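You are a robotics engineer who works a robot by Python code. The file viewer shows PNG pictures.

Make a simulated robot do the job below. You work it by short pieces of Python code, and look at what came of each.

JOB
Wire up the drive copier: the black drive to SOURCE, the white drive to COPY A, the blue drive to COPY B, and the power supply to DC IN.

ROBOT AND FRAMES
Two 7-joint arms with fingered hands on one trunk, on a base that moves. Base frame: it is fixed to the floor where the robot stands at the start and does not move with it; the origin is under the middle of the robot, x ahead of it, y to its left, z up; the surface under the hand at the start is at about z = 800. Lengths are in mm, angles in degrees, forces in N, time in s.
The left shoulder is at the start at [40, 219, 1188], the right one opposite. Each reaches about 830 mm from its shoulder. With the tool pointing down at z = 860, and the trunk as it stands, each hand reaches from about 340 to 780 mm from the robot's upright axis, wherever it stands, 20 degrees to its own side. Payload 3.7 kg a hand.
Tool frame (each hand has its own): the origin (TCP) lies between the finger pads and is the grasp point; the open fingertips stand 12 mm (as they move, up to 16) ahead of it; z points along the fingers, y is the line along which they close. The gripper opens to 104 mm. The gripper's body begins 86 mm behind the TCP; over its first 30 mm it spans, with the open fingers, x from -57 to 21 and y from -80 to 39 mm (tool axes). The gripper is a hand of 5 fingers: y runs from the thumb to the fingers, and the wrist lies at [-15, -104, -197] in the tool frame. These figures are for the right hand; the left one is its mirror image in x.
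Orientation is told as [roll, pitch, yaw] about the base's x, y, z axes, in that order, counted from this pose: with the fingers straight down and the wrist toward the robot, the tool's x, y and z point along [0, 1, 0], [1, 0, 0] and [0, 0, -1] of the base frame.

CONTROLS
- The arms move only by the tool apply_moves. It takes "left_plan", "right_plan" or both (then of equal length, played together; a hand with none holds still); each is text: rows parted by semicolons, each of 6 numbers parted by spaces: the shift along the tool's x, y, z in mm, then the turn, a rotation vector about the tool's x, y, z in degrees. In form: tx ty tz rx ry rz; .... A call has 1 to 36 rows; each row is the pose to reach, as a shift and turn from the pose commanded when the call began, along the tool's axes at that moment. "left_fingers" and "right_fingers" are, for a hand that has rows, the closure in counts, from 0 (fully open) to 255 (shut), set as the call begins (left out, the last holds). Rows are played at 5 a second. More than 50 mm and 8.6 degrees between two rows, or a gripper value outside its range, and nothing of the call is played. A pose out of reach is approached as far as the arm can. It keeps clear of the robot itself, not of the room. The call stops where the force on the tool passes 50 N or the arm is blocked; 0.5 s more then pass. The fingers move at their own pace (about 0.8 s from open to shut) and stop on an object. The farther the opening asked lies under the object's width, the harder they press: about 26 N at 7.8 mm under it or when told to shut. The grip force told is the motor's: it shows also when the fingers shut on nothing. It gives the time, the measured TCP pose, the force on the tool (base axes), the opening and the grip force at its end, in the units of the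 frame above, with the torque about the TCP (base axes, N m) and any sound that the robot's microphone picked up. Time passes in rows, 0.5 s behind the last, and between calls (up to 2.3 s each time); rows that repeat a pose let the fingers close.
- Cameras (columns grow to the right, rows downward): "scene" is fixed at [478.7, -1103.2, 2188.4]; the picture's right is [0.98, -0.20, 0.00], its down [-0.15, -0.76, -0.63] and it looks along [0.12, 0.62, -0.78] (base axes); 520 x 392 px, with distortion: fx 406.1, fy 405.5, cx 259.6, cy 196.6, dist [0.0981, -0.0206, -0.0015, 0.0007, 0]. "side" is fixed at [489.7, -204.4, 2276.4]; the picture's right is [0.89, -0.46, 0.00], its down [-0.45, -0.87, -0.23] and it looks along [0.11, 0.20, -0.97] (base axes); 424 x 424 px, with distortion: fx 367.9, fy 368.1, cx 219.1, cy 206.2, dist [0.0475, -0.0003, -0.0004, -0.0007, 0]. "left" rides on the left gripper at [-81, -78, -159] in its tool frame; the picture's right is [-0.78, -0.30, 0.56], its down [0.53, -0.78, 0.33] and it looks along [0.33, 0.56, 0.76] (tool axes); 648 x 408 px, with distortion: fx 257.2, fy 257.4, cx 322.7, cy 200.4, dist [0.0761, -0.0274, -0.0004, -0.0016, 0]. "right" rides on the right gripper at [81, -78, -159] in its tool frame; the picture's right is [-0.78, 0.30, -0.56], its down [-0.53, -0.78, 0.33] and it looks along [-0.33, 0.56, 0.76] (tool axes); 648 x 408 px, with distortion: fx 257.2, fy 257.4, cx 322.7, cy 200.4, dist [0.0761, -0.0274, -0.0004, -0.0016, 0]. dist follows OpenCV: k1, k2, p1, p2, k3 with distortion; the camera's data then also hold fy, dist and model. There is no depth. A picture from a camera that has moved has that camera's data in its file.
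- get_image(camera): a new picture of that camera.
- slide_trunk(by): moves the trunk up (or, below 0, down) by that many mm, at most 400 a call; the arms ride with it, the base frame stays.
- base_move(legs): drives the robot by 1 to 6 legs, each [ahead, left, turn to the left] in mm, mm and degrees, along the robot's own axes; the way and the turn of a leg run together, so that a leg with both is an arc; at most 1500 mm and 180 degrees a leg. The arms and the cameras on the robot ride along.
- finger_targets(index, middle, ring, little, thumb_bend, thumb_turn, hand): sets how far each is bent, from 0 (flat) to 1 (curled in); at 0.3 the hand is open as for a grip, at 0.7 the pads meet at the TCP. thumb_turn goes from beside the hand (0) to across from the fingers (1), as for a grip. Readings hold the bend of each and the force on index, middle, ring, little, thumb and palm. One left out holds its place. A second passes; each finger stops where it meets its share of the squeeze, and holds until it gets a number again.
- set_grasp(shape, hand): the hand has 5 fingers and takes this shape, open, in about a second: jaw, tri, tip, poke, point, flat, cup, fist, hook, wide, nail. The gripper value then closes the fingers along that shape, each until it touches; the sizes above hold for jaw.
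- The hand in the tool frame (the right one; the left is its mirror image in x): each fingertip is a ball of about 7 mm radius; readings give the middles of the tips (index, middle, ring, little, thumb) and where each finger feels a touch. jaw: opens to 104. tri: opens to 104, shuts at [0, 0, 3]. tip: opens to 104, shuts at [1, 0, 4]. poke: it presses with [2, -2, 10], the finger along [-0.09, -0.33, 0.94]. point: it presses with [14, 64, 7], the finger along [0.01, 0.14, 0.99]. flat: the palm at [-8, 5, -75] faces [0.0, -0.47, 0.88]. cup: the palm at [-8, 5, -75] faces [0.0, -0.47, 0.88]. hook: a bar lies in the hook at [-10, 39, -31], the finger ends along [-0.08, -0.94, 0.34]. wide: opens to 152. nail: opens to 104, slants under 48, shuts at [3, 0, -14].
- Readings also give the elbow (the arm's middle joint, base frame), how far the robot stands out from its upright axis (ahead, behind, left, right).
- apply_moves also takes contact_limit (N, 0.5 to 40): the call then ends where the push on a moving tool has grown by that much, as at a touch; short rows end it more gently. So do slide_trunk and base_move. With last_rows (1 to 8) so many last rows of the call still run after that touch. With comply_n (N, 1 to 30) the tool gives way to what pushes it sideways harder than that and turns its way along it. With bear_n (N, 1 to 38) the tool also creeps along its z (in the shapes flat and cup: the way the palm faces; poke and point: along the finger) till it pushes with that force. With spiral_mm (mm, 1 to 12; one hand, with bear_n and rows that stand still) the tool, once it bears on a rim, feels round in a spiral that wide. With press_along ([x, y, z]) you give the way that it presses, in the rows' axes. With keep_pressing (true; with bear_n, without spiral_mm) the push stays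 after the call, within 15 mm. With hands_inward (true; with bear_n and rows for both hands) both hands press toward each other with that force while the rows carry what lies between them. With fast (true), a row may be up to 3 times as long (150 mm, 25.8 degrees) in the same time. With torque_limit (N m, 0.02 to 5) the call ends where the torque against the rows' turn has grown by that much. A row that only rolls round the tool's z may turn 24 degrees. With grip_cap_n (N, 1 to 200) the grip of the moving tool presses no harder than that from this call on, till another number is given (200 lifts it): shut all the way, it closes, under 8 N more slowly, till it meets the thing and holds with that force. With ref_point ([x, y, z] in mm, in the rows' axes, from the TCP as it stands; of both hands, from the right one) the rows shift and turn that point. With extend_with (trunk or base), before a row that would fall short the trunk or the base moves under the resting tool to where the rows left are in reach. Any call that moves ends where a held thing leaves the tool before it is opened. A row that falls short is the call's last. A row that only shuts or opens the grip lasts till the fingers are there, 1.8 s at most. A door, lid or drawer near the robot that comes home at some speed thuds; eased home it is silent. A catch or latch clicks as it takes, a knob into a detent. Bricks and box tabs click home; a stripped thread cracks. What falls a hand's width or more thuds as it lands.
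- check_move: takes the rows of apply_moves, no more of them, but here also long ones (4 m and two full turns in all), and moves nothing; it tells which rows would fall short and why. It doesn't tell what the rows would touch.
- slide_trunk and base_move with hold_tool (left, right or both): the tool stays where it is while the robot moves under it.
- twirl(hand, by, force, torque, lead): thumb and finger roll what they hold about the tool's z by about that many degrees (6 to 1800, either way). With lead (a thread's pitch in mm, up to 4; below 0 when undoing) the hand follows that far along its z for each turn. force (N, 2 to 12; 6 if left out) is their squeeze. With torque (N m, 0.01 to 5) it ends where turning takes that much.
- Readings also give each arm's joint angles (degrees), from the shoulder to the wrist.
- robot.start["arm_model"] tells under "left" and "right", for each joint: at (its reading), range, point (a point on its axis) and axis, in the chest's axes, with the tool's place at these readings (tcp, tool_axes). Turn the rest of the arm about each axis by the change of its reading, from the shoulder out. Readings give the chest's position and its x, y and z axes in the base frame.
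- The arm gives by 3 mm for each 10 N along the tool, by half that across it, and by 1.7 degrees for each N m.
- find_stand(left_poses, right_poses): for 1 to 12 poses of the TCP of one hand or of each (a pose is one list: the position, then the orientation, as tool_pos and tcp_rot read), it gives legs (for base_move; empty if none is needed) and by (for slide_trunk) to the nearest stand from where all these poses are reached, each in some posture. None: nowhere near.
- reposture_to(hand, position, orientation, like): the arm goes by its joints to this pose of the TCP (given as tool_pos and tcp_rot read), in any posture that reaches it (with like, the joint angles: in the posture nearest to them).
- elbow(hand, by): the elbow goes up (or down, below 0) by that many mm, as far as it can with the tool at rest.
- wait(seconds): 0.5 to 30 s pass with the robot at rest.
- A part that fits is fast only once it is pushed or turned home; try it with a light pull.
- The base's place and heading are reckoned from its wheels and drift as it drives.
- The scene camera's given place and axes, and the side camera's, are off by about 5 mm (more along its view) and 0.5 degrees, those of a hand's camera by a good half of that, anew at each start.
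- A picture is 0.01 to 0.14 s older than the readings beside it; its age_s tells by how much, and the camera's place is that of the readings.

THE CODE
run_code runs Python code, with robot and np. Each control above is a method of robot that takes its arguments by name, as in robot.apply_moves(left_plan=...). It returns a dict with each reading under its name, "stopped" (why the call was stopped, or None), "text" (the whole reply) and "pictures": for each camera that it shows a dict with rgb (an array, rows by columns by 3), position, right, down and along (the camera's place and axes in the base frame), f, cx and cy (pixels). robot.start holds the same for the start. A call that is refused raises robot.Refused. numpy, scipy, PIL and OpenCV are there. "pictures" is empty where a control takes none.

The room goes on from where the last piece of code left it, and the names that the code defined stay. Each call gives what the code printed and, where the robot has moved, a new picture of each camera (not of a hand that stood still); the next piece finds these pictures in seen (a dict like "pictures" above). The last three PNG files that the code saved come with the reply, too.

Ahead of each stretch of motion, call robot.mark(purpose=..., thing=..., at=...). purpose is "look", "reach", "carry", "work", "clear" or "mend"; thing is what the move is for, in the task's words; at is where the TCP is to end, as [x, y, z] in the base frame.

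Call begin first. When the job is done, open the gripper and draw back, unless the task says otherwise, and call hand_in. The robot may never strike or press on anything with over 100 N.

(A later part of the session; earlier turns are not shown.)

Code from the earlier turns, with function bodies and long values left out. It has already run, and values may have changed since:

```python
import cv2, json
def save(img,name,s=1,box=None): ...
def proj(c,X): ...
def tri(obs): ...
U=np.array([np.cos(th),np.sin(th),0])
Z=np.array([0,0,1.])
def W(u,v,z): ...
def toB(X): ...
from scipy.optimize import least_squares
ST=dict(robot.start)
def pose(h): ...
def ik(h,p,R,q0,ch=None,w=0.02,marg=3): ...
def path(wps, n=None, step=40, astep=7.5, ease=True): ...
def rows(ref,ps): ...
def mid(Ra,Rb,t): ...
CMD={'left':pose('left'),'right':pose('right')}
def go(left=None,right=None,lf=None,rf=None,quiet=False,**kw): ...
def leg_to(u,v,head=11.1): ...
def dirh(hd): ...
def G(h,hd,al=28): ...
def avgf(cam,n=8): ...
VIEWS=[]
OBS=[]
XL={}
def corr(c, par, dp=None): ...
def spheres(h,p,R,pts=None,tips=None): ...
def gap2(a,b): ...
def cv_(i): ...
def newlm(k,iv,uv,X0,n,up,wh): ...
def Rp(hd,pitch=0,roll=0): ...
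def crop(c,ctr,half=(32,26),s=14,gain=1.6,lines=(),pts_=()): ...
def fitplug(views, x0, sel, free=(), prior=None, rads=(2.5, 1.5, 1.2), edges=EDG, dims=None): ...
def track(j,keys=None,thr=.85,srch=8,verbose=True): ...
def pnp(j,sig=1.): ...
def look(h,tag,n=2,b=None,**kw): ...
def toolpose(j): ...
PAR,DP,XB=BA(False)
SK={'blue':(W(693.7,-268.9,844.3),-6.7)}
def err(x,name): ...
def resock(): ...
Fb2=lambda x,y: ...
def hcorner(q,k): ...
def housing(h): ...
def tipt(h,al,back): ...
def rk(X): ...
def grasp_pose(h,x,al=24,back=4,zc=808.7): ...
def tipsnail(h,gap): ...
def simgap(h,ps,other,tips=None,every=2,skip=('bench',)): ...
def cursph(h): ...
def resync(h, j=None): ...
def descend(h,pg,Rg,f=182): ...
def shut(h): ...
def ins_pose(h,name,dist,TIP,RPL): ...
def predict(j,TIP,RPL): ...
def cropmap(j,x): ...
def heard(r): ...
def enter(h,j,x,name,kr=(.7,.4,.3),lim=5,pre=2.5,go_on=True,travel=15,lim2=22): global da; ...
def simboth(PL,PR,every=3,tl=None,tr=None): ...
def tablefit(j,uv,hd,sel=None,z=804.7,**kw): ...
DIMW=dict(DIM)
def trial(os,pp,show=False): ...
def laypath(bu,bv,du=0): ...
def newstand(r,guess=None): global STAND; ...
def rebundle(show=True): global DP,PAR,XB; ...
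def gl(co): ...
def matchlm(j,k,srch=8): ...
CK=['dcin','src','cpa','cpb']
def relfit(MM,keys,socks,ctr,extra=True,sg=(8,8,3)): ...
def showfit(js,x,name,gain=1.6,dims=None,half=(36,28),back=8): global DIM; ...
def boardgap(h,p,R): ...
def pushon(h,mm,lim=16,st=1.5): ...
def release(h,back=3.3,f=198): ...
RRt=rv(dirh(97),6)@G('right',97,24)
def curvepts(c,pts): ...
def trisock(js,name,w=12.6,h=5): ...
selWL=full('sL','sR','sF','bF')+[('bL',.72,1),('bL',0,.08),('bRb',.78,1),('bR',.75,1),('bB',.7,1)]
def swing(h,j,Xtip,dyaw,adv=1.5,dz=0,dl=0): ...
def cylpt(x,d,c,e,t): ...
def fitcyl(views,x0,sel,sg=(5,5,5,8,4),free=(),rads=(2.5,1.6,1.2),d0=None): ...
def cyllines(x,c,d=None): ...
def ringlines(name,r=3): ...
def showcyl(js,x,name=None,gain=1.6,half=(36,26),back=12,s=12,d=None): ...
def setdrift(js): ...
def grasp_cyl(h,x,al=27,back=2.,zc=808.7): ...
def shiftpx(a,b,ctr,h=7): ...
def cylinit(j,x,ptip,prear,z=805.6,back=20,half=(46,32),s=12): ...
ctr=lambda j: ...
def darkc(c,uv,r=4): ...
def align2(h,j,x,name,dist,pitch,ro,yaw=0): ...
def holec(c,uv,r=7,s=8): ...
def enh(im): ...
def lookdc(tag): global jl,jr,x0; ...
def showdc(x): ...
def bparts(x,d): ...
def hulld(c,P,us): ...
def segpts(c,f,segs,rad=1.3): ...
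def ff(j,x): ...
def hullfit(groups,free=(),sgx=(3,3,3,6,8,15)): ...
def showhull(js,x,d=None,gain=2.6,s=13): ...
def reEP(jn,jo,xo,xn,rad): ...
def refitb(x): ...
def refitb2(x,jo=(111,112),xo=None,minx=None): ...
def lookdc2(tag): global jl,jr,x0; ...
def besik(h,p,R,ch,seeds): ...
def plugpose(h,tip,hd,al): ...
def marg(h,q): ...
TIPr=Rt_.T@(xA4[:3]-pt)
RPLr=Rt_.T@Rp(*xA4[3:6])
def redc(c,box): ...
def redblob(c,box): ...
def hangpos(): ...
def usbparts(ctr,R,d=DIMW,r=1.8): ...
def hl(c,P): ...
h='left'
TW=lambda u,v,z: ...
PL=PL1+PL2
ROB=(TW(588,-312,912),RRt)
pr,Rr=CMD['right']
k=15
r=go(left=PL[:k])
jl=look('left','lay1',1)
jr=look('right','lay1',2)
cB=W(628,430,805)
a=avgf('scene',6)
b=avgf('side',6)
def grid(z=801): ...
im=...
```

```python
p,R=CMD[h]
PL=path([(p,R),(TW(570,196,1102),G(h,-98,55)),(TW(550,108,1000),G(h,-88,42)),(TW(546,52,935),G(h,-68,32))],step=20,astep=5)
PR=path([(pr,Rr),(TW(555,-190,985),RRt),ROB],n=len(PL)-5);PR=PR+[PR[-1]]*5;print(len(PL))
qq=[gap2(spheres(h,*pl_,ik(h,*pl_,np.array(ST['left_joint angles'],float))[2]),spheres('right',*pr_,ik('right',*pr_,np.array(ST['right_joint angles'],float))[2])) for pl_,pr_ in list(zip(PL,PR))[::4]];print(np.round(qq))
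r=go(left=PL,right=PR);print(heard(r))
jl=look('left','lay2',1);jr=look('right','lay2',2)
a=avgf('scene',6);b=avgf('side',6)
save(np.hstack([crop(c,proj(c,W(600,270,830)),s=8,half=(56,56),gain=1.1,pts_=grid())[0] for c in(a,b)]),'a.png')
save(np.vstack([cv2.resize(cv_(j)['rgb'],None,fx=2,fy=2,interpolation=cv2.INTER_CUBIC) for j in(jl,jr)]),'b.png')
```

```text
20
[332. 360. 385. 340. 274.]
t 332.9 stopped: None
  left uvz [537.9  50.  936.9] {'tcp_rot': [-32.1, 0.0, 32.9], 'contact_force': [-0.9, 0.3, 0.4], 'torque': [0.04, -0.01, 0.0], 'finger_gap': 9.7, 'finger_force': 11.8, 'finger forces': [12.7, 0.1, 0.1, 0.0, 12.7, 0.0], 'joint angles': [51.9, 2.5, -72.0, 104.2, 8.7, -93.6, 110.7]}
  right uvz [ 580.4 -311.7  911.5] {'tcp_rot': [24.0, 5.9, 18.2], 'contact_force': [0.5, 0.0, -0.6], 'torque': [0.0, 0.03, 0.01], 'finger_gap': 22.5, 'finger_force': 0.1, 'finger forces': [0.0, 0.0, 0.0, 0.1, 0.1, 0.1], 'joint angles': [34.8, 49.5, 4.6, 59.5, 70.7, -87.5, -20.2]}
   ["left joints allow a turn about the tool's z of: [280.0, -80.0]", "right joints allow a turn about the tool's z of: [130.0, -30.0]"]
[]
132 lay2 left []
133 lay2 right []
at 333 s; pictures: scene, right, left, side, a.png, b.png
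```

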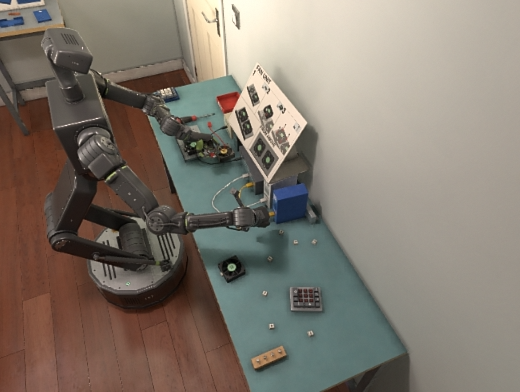

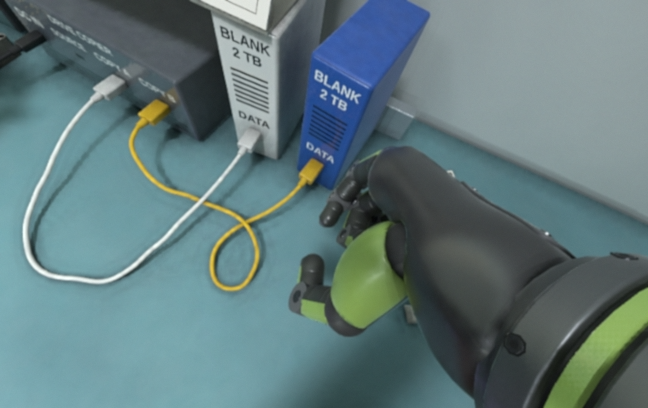

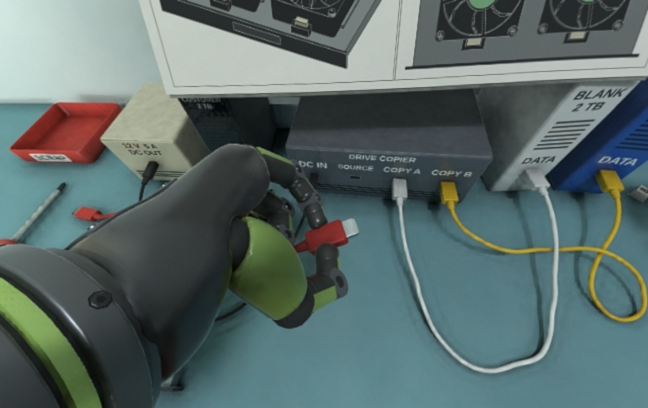

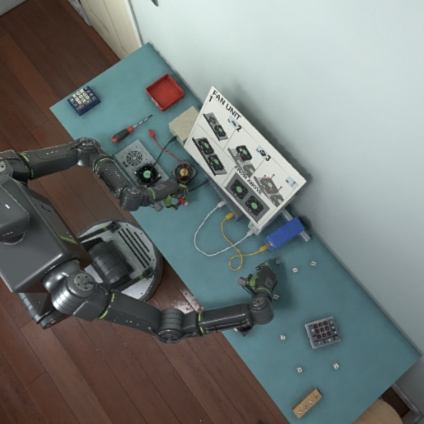

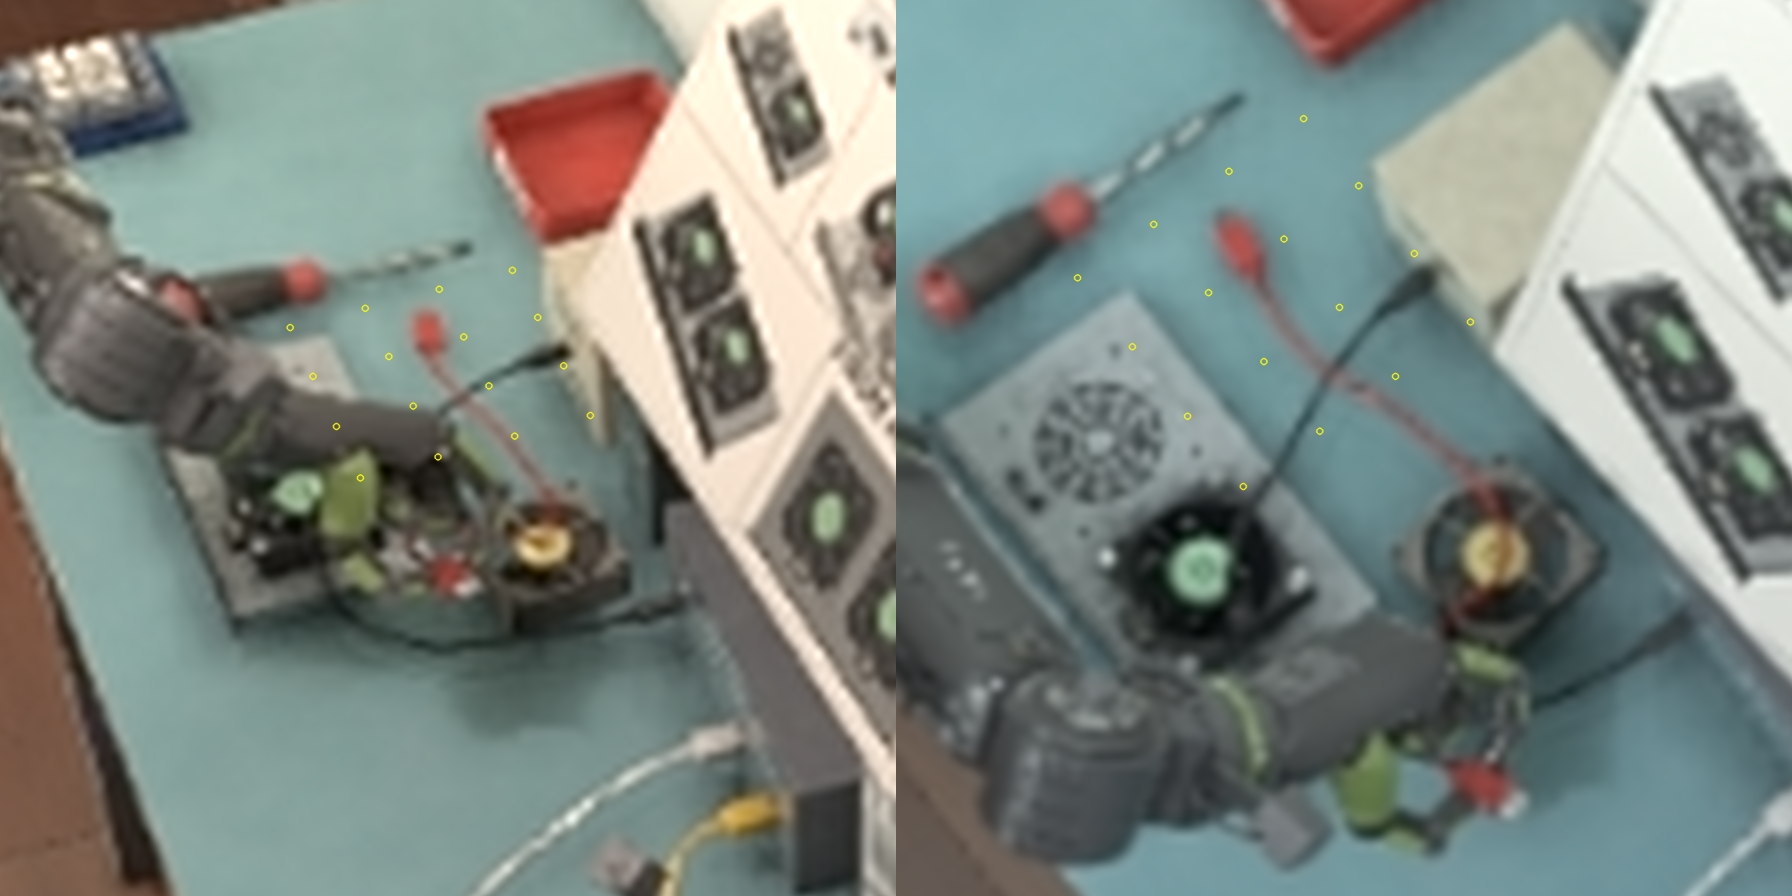

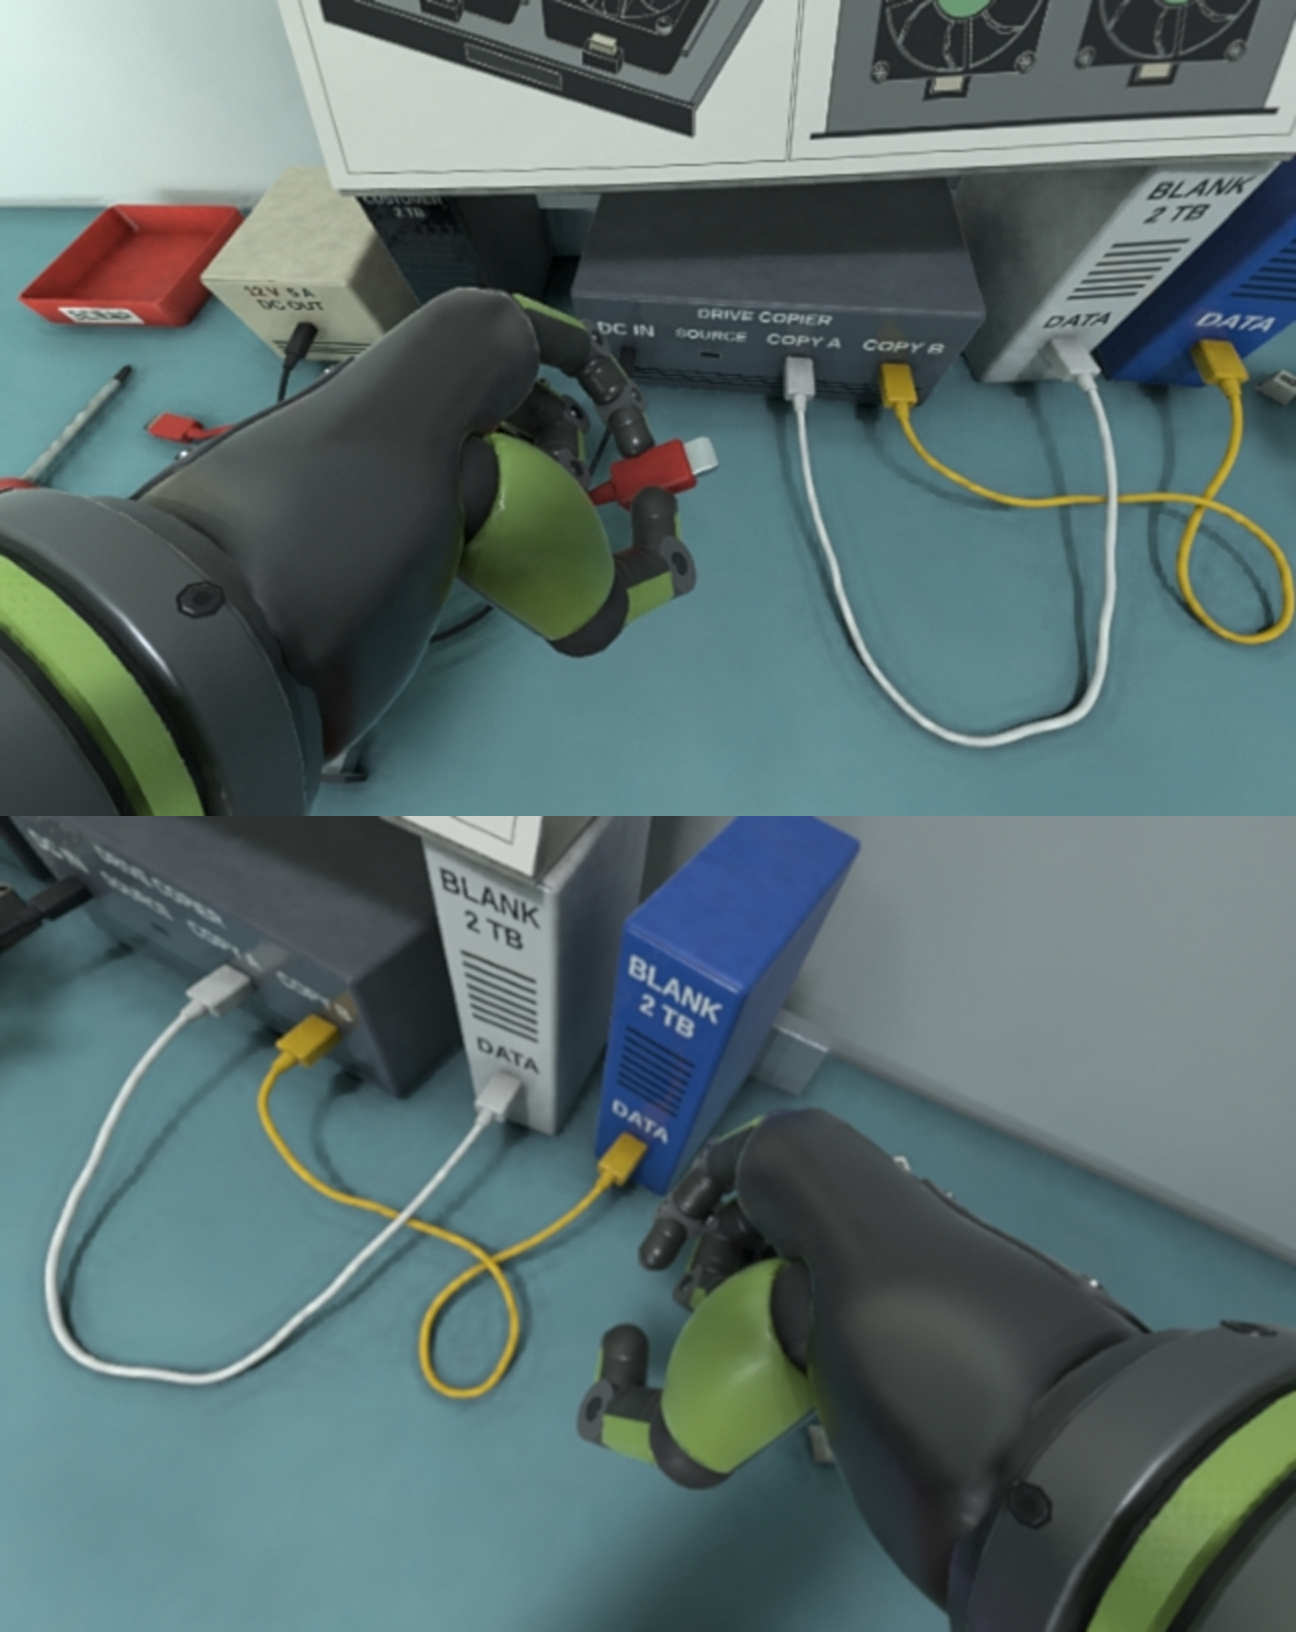

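```python
print(CK,{k:(toB(v[0]).round(1),round(v[1],2)) for k,v in SK.items()})
jl=look('left','src_ref',6);jr=look('right','src_ref',6)
for j in(jl,jr):
    for k in CK+['wdata','bdata','bblank','wblank','wpA','ypB']:
        try:
            s_,uv=matchlm(j,k,srch=12);print(j,k,round(s_,2),None if uv is None else (uv-proj(cv_(j),XB[k])).round(1),toB(XB[k]).round(1))
        except Exception as e: print(j,k,'x')
```

```text
['dcin', 'src', 'cpa', 'cpb'] {'blue': (array([ 693.6, -268.8,  844. ]), -6.7), 'src': (array([683.6,  26.6, 845.6]), np.float64(-2.74)), 'cpa': (array([681.3, -30.6, 844.5]), np.float64(-2.74)), 'cpb': (array([678.3, -87.7, 844.5]), np.float64(-2.74)), 'dcin': (array([686.4,  81.4, 845.9]), np.float64(-2.74)), 'white': (array([ 677.2, -187.7,  844.6]), 4.8), 'now': (array([686.3,  79.8, 844.8]), np.float64(-2.74)), 'psu': (array([689.8, 311.7, 845.1]), 0.4)}
134 src_ref left []
135 src_ref right []
134 dcin 0.92 [ 0.3 -0.7] [686.   80.9 856.8]
134 src 0.95 [ 0.3 -0.3] [683.   25.  857.1]
134 cpa 0.49 [ 0.3 -0.2] [680.3 -32.  855.4]
134 cpb 0 None [677.5 -88.8 855.5]
134 wdata 0.33 [-9.2  5.4] [ 677.3 -188.   853.1]
134 bdata 0.75 [-0.7 -4.7] [ 692.2 -271.2  856.8]
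134 bblank 0.32 [-15.8   9.9] [ 692.3 -272.1  947.5]
134 wblank 0.19 [10.1 -4.4] [ 677.3 -187.   947.3]
134 wpA 0 None [665.4 -36.5 849. ]
134 ypB 0 None [663.9 -92.4 849. ]
135 dcin 0.86 [-0.5 -1.3] [686.   80.9 856.8]
135 src 0.9 [-0.1 -0.5] [683.   25.  857.1]
135 cpa 0.59 [7.2 3.9] [680.3 -32.  855.4]
135 cpb 0 None [677.5 -88.8 855.5]
135 wdata 0 None [ 677.3 -188.   853.1]
135 bdata 0.76 [ 4.2 -4.2] [ 692.2 -271.2  856.8]
135 bblank 0.96 [ 5.5 -5.3] [ 692.3 -272.1  947.5]
135 wblank 0.12 [ 4.  13.2] [ 677.3 -187.   947.3]
135 wpA 0 None [665.4 -36.5 849. ]
135 ypB 0 None [663.9 -92.4 849. ]
at 333 s; pictures: none, as the robot has not moved
```

```python
nC=-dirh(-2.74);XC=SK['src'][0]+U*1.5
LM={'s2':((355.5,168),XC,nC,(48,12)),'a2':((402,170.5),XC,nC,(48,10)),'b2c':((452,173.5),XC,nC,(48,10)),'t2':((382,158.5),XC,nC,(70,12)),'d2':((313,165),XC,nC,(34,10)),
    'wd2':((538.5,160.5),W(700,-188,860),-dirh(4.8),(40,12)),'bd2':((618,161),W(701,-270,860),-dirh(-6.7),(40,12))}
for k,(uv,X0,n,wh) in LM.items(): newlm(k,jl,uv,X0,n,Z,wh)
track(jr,keys=list(LM),thr=.7,srch=7)
def pairBA(js,keys,sgX=6):
    ks=[k for k in keys if sum(1 for o in OBS if o[1]==k and o[0] in js)>1];X0=np.array([XB[k] for k in ks])
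    def f(q):
        res=[];Xs=q[6*len(js):].reshape(-1,3)
        for i,j in enumerate(js):
            d=q[6*i:6*i+6];c=corr(VIEWS[j],PAR,d);res.append(d/np.array([.9,.9,.9,.12,.12,.12]))
            res+=[(proj(c,Xs[ks.index(o[1])])-o[2])/.25 for o in OBS if o[0]==j and o[1] in ks]
        res.append(((Xs-X0)/sgX).ravel());return np.concatenate(res)
    q=least_squares(f,np.r_[np.zeros(6*len(js)),X0.ravel()],loss='soft_l1',f_scale=2).x
    for i,j in enumerate(js): DP[j]=q[6*i:6*i+6];print(j,DP[j].round(2))
    for k,X in zip(ks,q[6*len(js):].reshape(-1,3)): XB[k]=X;XL[k]=X;print(k,toB(X).round(1),[np.linalg.norm(proj(cv_(o[0]),X)-o[2]).round(2) for o in OBS if o[1]==k and o[0] in js])
    return ks
NK=pairBA([jl,jr],list(LM))
SK['now']=(SK['src'][0]+U*1.5,-2.74);X=trisock([jl,jr],'now');SK['now']=(X,-2.74)
P=np.array([toB(XB[k]) for k in('d2','s2','t2','a2','b2c') if k in NK]);print('face heading',-np.degrees(np.arctan(np.polyfit(P[:,1],P[:,0],1)[0])))
def sockl(name,w=12.6,hh=5):
    X,hd=SK[name];ex=np.cross(dirh(hd),Z);C=[X+ex*w/2*a_+Z*hh/2*b_ for a_,b_ in((-1,-1),(1,-1),(1,1),(-1,1))];return [(C[i],C[(i+1)%4],(0,255,0)) for i in range(4)]
save(np.vstack([np.hstack([crop(cv_(j),proj(cv_(j),X),s=18,half=(24,16),gain=2,lines=L)[0] for j in(jl,jr)]) for L in(sockl('now'),[])]),'a.png')
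```

```text
135 src_ref right ['s2 0.86', 'a2 0.75', 't2 0.84', 'd2 0.72', 'wd2 0.88', 'bd2 0.92']
134 [ 0.   0.2  0.   0.  -0.   0. ]
135 [ 0.2 -0.3 -0.2 -0.  -0.  -0. ]
s2 [683.6  24.9 863. ] [np.float64(0.07), np.float64(0.06)]
a2 [680.1 -32.  863.9] [np.float64(0.03), np.float64(0.02)]
t2 [681.7  -5.3 883.1] [np.float64(0.02), np.float64(0.01)]
d2 [686.9  79.8 863.5] [np.float64(0.06), np.float64(0.05)]
wd2 [ 699.5 -190.1  863.3] [np.float64(0.02), np.float64(0.01)]
bd2 [ 699.5 -272.6  863.9] [np.float64(0.01), np.float64(0.02)]
socket [683.4  25.4 845.1] res [0.1 0.1] shift [-1.7 -1.3 -0.4]
face heading -3.4907418087333197
at 333 s; pictures: a.png
```

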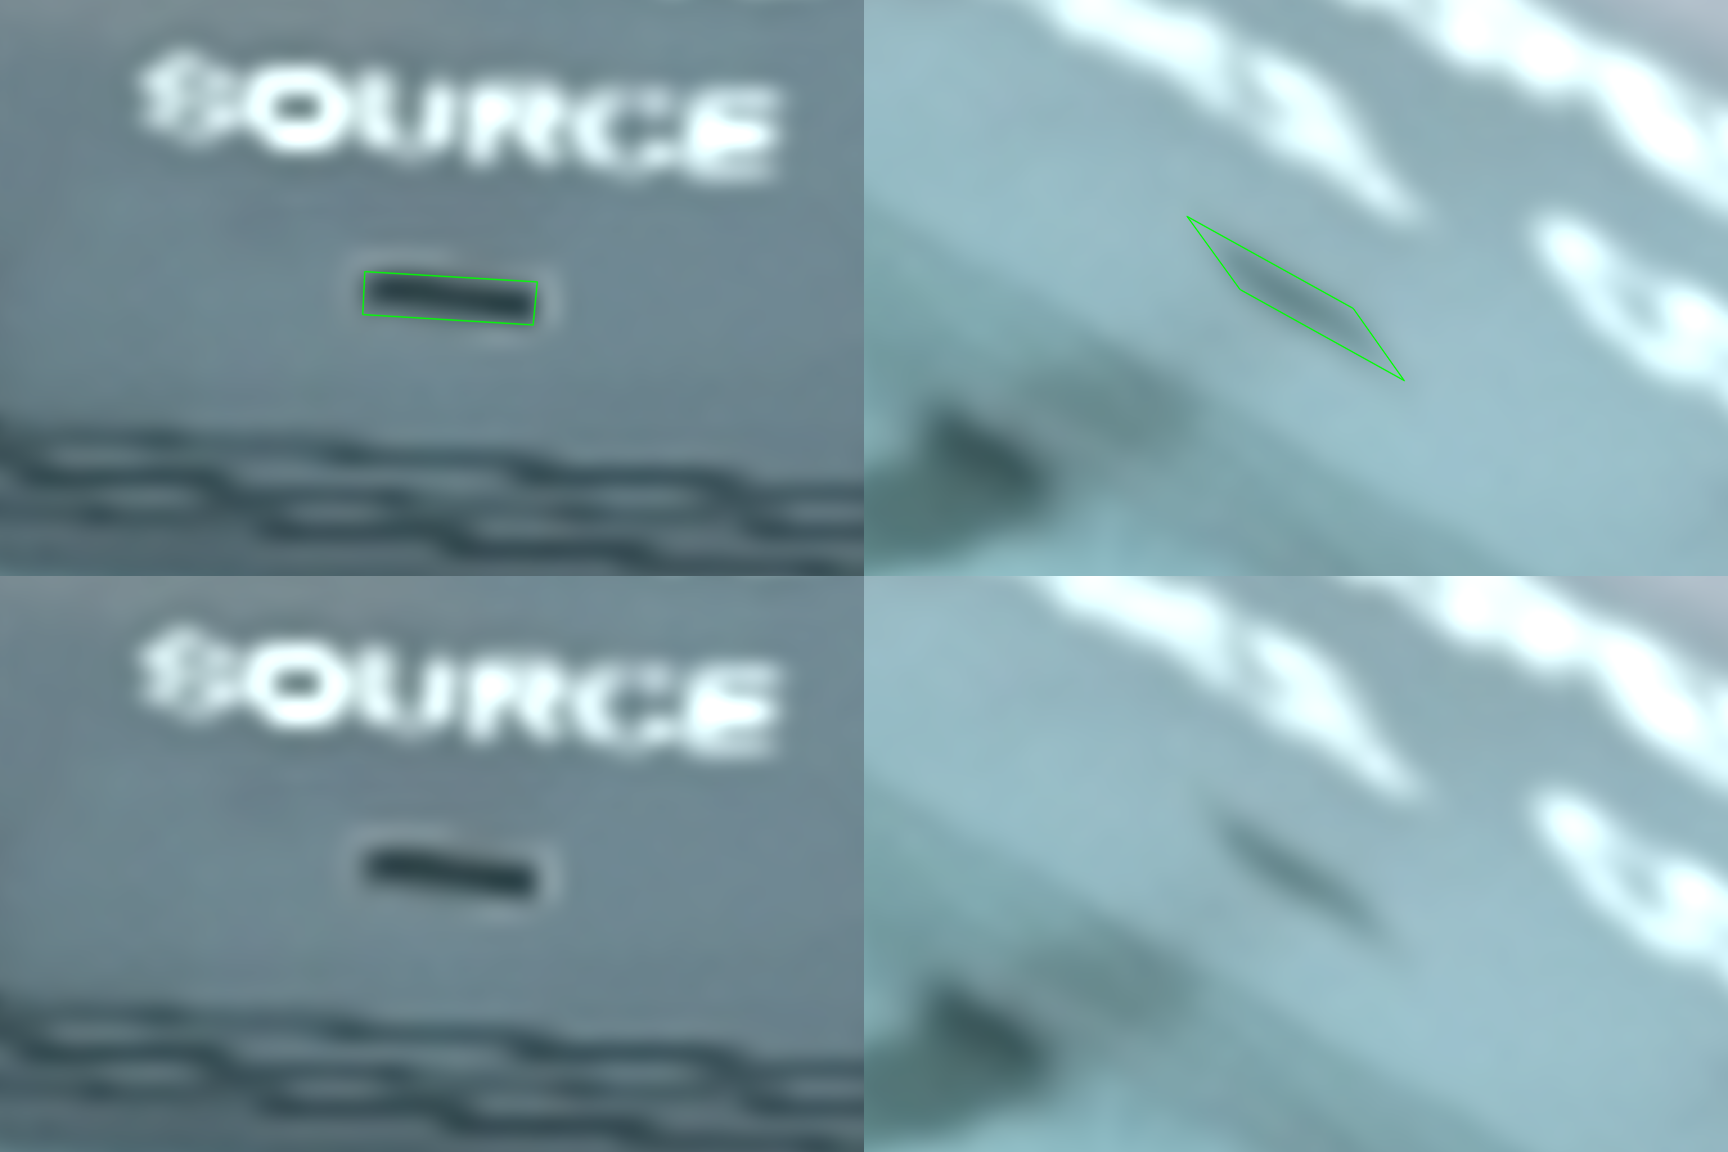

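```python
SK['now']=(SK['now'][0],-3.4)
newlm('wp2',jl,(399.3,190),W(665,-31,849.3),Z,U,(30,26));newlm('yp2',jl,(448.5,193),W(662,-88,849.3),Z,U,(30,26))
track(jr,keys=['wp2','yp2'],thr=.7,srch=7)
for k in('wp2','yp2'): print(k,toB(XB[k]),[(o[2]-proj(cv_(o[0]),XB[k])).round(2) for o in OBS if o[1]==k])
robot.mark(purpose='carry',thing='red cable plug to SOURCE',at=[float(v) for v in CMD['left'][0]])
r=robot.base_move(legs=[leg_to(46,-84)],hold_tool='both');newstand(r)
print(toB(pose('left')[0]),toB(pose('right')[0]),ST['left_joint angles'],ST['right_joint angles'])
K2=['s2','a2','t2','d2','wd2','bd2','wp2','yp2']
jl=look('left','stand9',3,keys=K2,srch=14,thr=.8);jr=look('right','stand9',3,keys=K2,srch=14,thr=.8);setdrift([jl,jr])
```

```text
135 src_ref right ['wp2 0.94', 'yp2 0.93']
wp2 [661.  -29.9 849.3] [array([0., 0.]), array([ 2.5, -0.5])]
yp2 [658.4 -87.1 849.3] [array([0., 0.]), array([ 1.2, -0.1])]
stand 9 [ 43.1 -75.3   0. ] [56.8, -65.6, 11.0] None []
[539.1  59.8 936.6] [ 580.6 -302.4  912.4] [44.3, 50.5, -56.1, 123.5, 28.5, -69.9, 98.1] [30.9, 29.8, -9.6, 94.7, 51.6, -84.7, 18.2]
136 stand9 left ['s2 0.86', 'a2 0.95', 't2 0.91', 'd2 0.97', 'wd2 0.99', 'bd2 0.98', 'wp2 1.00', 'yp2 1.00']
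  pnp 136 [ 1.07 -7.41  0.19 -0.01 -0.08 -0.04] {'s2': 0.1, 'a2': 0.03, 't2': 0.04, 'd2': 0.06, 'wd2': 0.02, 'bd2': 0.01, 'wp2': 0.11, 'yp2': 0.18}
137 stand9 right ['s2 0.99', 'a2 0.98', 't2 0.99', 'd2 0.98', 'wd2 0.98', 'bd2 0.98', 'wp2 1.00', 'yp2 0.99']
  pnp 137 [ 1.15 -6.13 -0.18 -0.13 -0.04 -0.18] {'s2': 0.16, 'a2': 0.11, 't2': 0.15, 'd2': 0.08, 'wd2': 0.03, 'bd2': 0.03, 'wp2': 2.46, 'yp2': 1.06}
drift [ 6.4 -2.5 -0.3] {136: array([-0.1, -0.5,  0.1, -0.1, -0. ,  0. ]), 137: array([ 0.1,  0.5, -0. , -0.1,  0. , -0.1])}
at 339 s; pictures: scene, right, left, side
```

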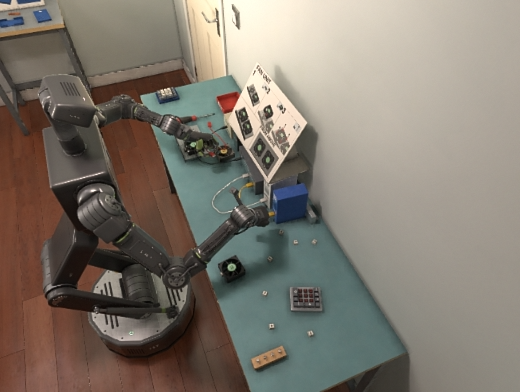

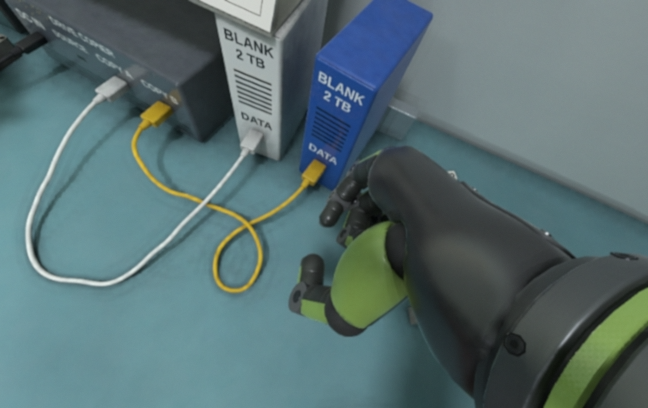

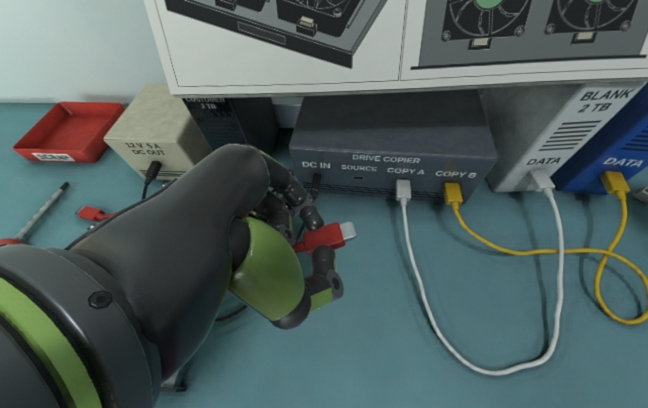

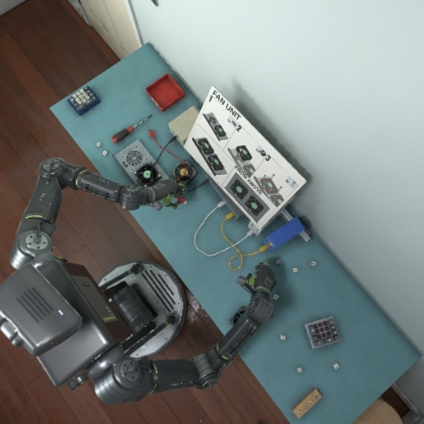

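```python
for k in('wp2','yp2'):
    X,e=tri([(cv_(o[0]),o[2]) for o in OBS if o[1]==k]);print(k,toB(X),e);XB[k]=X;XL[k]=X
x0=predict(jl,TIPr,RPLr);xx=fitplug([cv_(jl)],x0,[selWL],prior=(x0,[2,2,2,8,6,6]),dims=DIMW,rads=(4,2.5,1.5,1.2));print(x0[3:],toB(x0[:3]),ST['left_finger_gap'],ST['left_finger forces'],ST['left_fingertips'])
x1_=predict(134,TIPr,RPLr);xy=fitplug([cv_(134)],x1_,[selWL],prior=(x1_,[2,2,2,8,6,6]),dims=DIMW,rads=(4,2.5,1.5,1.2));print(x1_[3:],toB(x1_[:3]))
showfit([134],xy,None,gain=1.5,dims=DIMW);import shutil;shutil.copy('a.png','b.png');showfit([jl],xx,None,gain=1.5,dims=DIMW)
```

```text
wp2 [662.7 -30.2 848.1] [0.7 0.8 0.7 0.7]
yp2 [659.2 -87.4 848.7] [0.3 0.3 0.1 0.1]
tip [554.37  32.81 944.78] hpr [-72.81  11.11   1.46] {} sd [0.45 0.16 0.98 0.97 1.85 1.09] 
  res {'0sL': 0.22, '0sR': -0.17, '0sF': -0.04, '0bF': 0.07, '0bL': -0.15, '0bRb': 0.14, '0bR': 0.07, '0bB': -0.22}
[-64.1   4.8  -0.7] [554.4  34.1 949.8] 8.9 [13.9, 0.1, 0.0, 0.0, 13.8, 0.0] [[-2.4, 11.3, -11.9], [8.2, -2.0, -59.0], [24.7, -3.8, -65.5], [36.7, -4.7, -70.8], [-2.9, -15.7, -14.5]]
tip [554.09  27.2  948.97] hpr [-70.78  13.69   2.7 ] {} sd [0.49 0.18 1.01 1.04 1.88 1.2 ] 
  res {'0sL': 0.17, '0sR': -0.2, '0sF': 0.06, '0bF': 0.07, '0bL': -0.2, '0bRb': 0.21, '0bR': 0.07, '0bB': -0.13}
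[-64.3   4.8  -0.7] [553.2  30.1 950.1]
at 339 s; pictures: b.png, a.png
```

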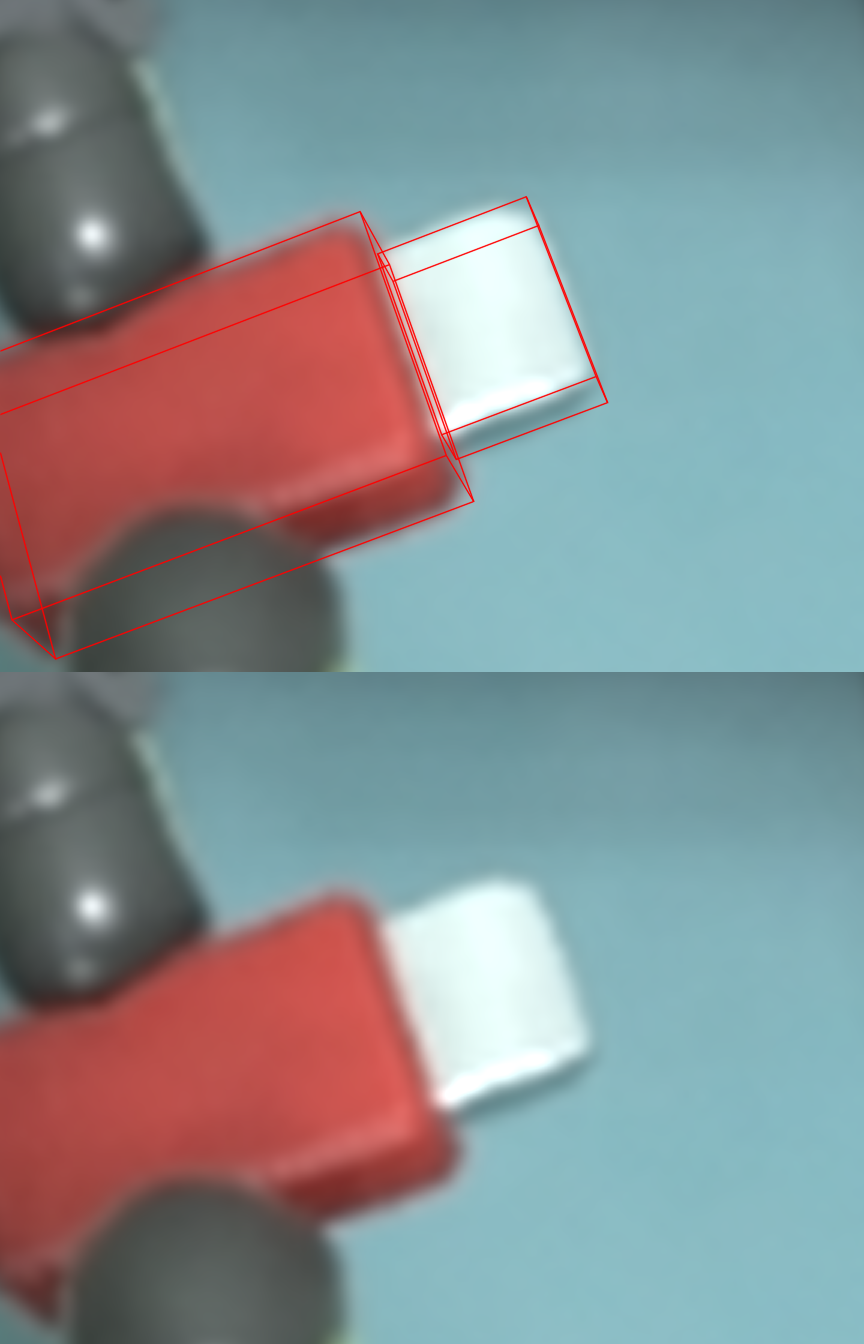

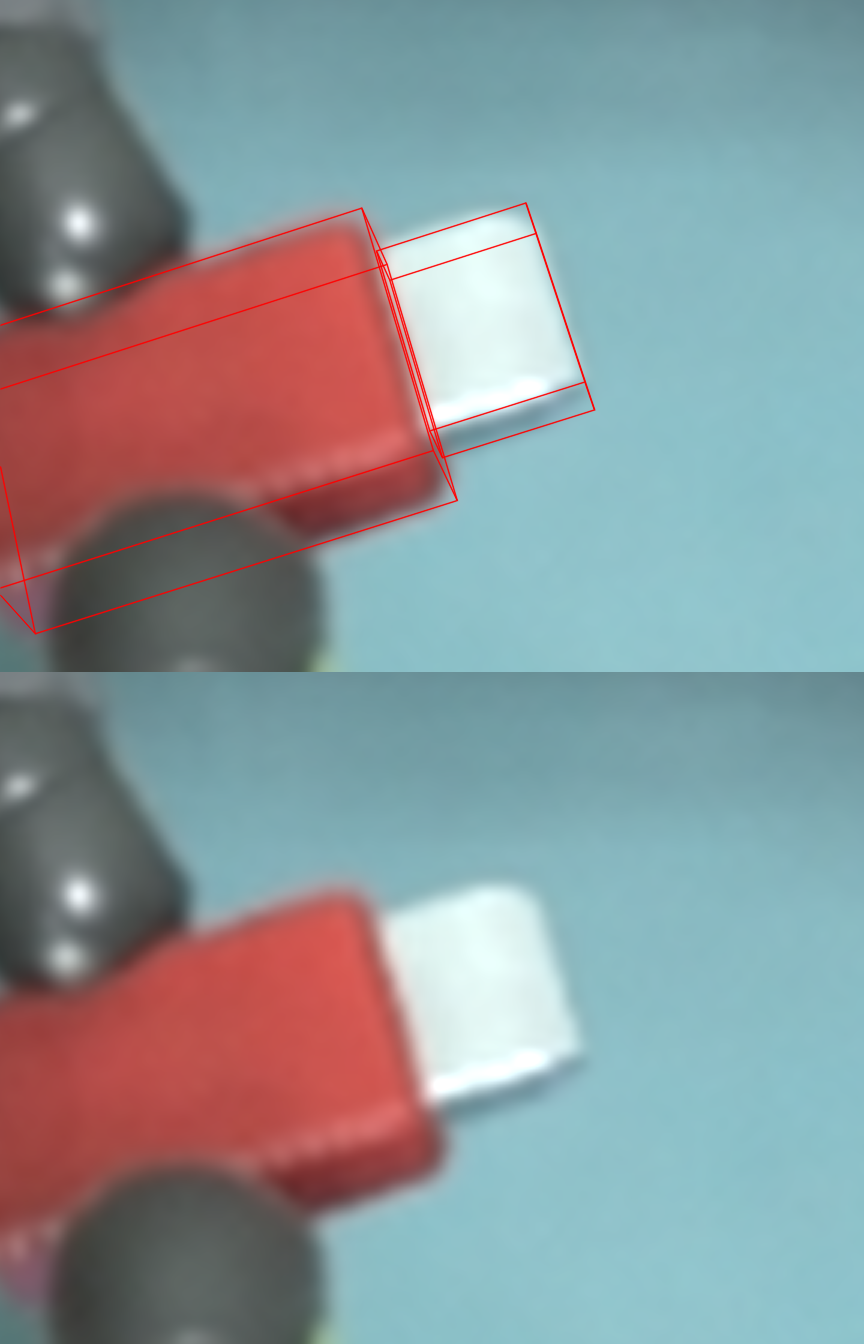

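```python
pt,Rt_=toolpose(jl);xq=xx.copy();xq[4]=10;xq[5]=.5;TIPr=Rt_.T@(xq[:3]-pt)*.5+.5*np.array([-25.4,.5,.9]);TIPr=Rt_.T@(xq[:3]-pt);RPLr=Rt_.T@Rp(*xq[3:6]);print(TIPr)
pp,Rpre=ins_pose(h,'now',9,TIPr,RPLr);p,R=CMD[h];dd=dirh(-3.4)
ps=path([(p,R),(W(570,42,905),mid(R,Rpre,.5)),(pp-dd*38+Z*18,mid(R,Rpre,.92)),(pp-dd*12+Z*2,Rpre),(pp,Rpre)],step=22,astep=6)
print(len(ps),toB(pp));simgap(h,ps,cursph('right'),tipsnail(h,11),every=3);ck=robot.check_move(left_plan=rows(CMD[h],ps))['text'];print(ck[:200]);print(boardgap(h,pp,Rpre))
assert ck.startswith('every')
robot.mark(purpose='carry',thing='red cable plug to SOURCE',at=[float(v) for v in pp])
r=go(left=ps);print(heard(r))
K3=K2+['ofan','fh1','fh2']
def lookS(tag,n=3):
    global jl,jr,x0
    jr=look('right',tag,n+1,keys=K2,thr=.85);jl=look('left',tag,n,keys=K3,thr=.8);x0=predict(jl,TIPr,RPLr);err(x0,'now')
lookS('src_pre');showfit([jl,jr],x0,'now',dims=DIMW)
```

```text
[-23.7  -0.1   5.7]
15 [643.8  32.9 841.5]
l 0 [541.  58. 935.] [ 45.  48. -57. 123.  26. -74. 101.] err0 ('board', np.float64(113.7), 15) other 298
l 3 [555.  48. 921.] [ 46.  37. -59. 118.  16. -91. 112.] err0 ('board', np.float64(108.0), 15) other 259
l 6 [571.  42. 904.] [  47.   26.  -61.  109.   10. -104.  122.] err0 ('copier', np.float64(92.4), 12) other 232
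l 9 [588.  39. 880.] [  49.   17.  -62.   95.    7. -112.  131.] err0 ('dcplug', np.float64(71.0), 12) other 206
l 12 [618.  34. 850.] [  59.    9.  -73.   72.   19. -110.  147.] err0 ('dcplug', np.float64(39.0), 12) other 176
l 14 [644.  33. 842.] [  60.    4.  -72.   59.   18. -106.  146.] err0 ('dcplug', np.float64(22.0), 14) other 176
every row is in reach
left fingertips at the last pose, as now bent (base frame): [[621.0, 167.0, 854.0], [597.0, 147.0, 894.0], [580.0, 141.0, 893.0], [567.0, 138.0, 894.0], [626.0, 141.0, 856.0]]
32.38453769339311
t 342.5 stopped: None
  left uvz [644.1  33.5 842.1] {'tcp_rot': [-22.3, -0.3, 102.8], 'contact_force': [-0.2, -0.4, 0.1], 'torque': [-0.02, 0.0, 0.01], 'finger_gap': 8.9, 'finger_force': 11.8, 'finger forces': [13.4, 0.1, 0.0, 0.0, 13.3, 0.0], 'joint angles': [53.2, 1.0, -57.8, 61.1, 2.0, -108.3, 138.0]}
   ["left joints allow a turn about the tool's z of: [360.0, -60.0]"]
[]
138 src_pre right ['s2 0.97', 'a2 0.90', 't2 0.90', 'd2 0.96', 'wd2 0.97', 'bd2 0.98', 'wp2 0.91', 'yp2 0.94']
  pnp 138 [-0.45  1.17  0.4  -0.01  0.    0.07] {'s2': 0.03, 'a2': 0.14, 't2': 0.07, 'd2': 0.08, 'wd2': 0.11, 'bd2': 0.07, 'wp2': 3.09, 'yp2': 3.47}
139 src_pre left ['wp2 0.91', 'ofan 0.85', 'fh1 0.74-', 'fh2 0.68-']
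  pnp 139 [-3.22  1.12  0.33  0.07  0.04 -0.45] {'wp2': 0.07, 'ofan': 0.09}
now along -11.15 left 0.82 up -0.01  dyaw -0.1 pitch 0.1 roll 0.2
at 343 s; pictures: scene, left, side, a.png
```

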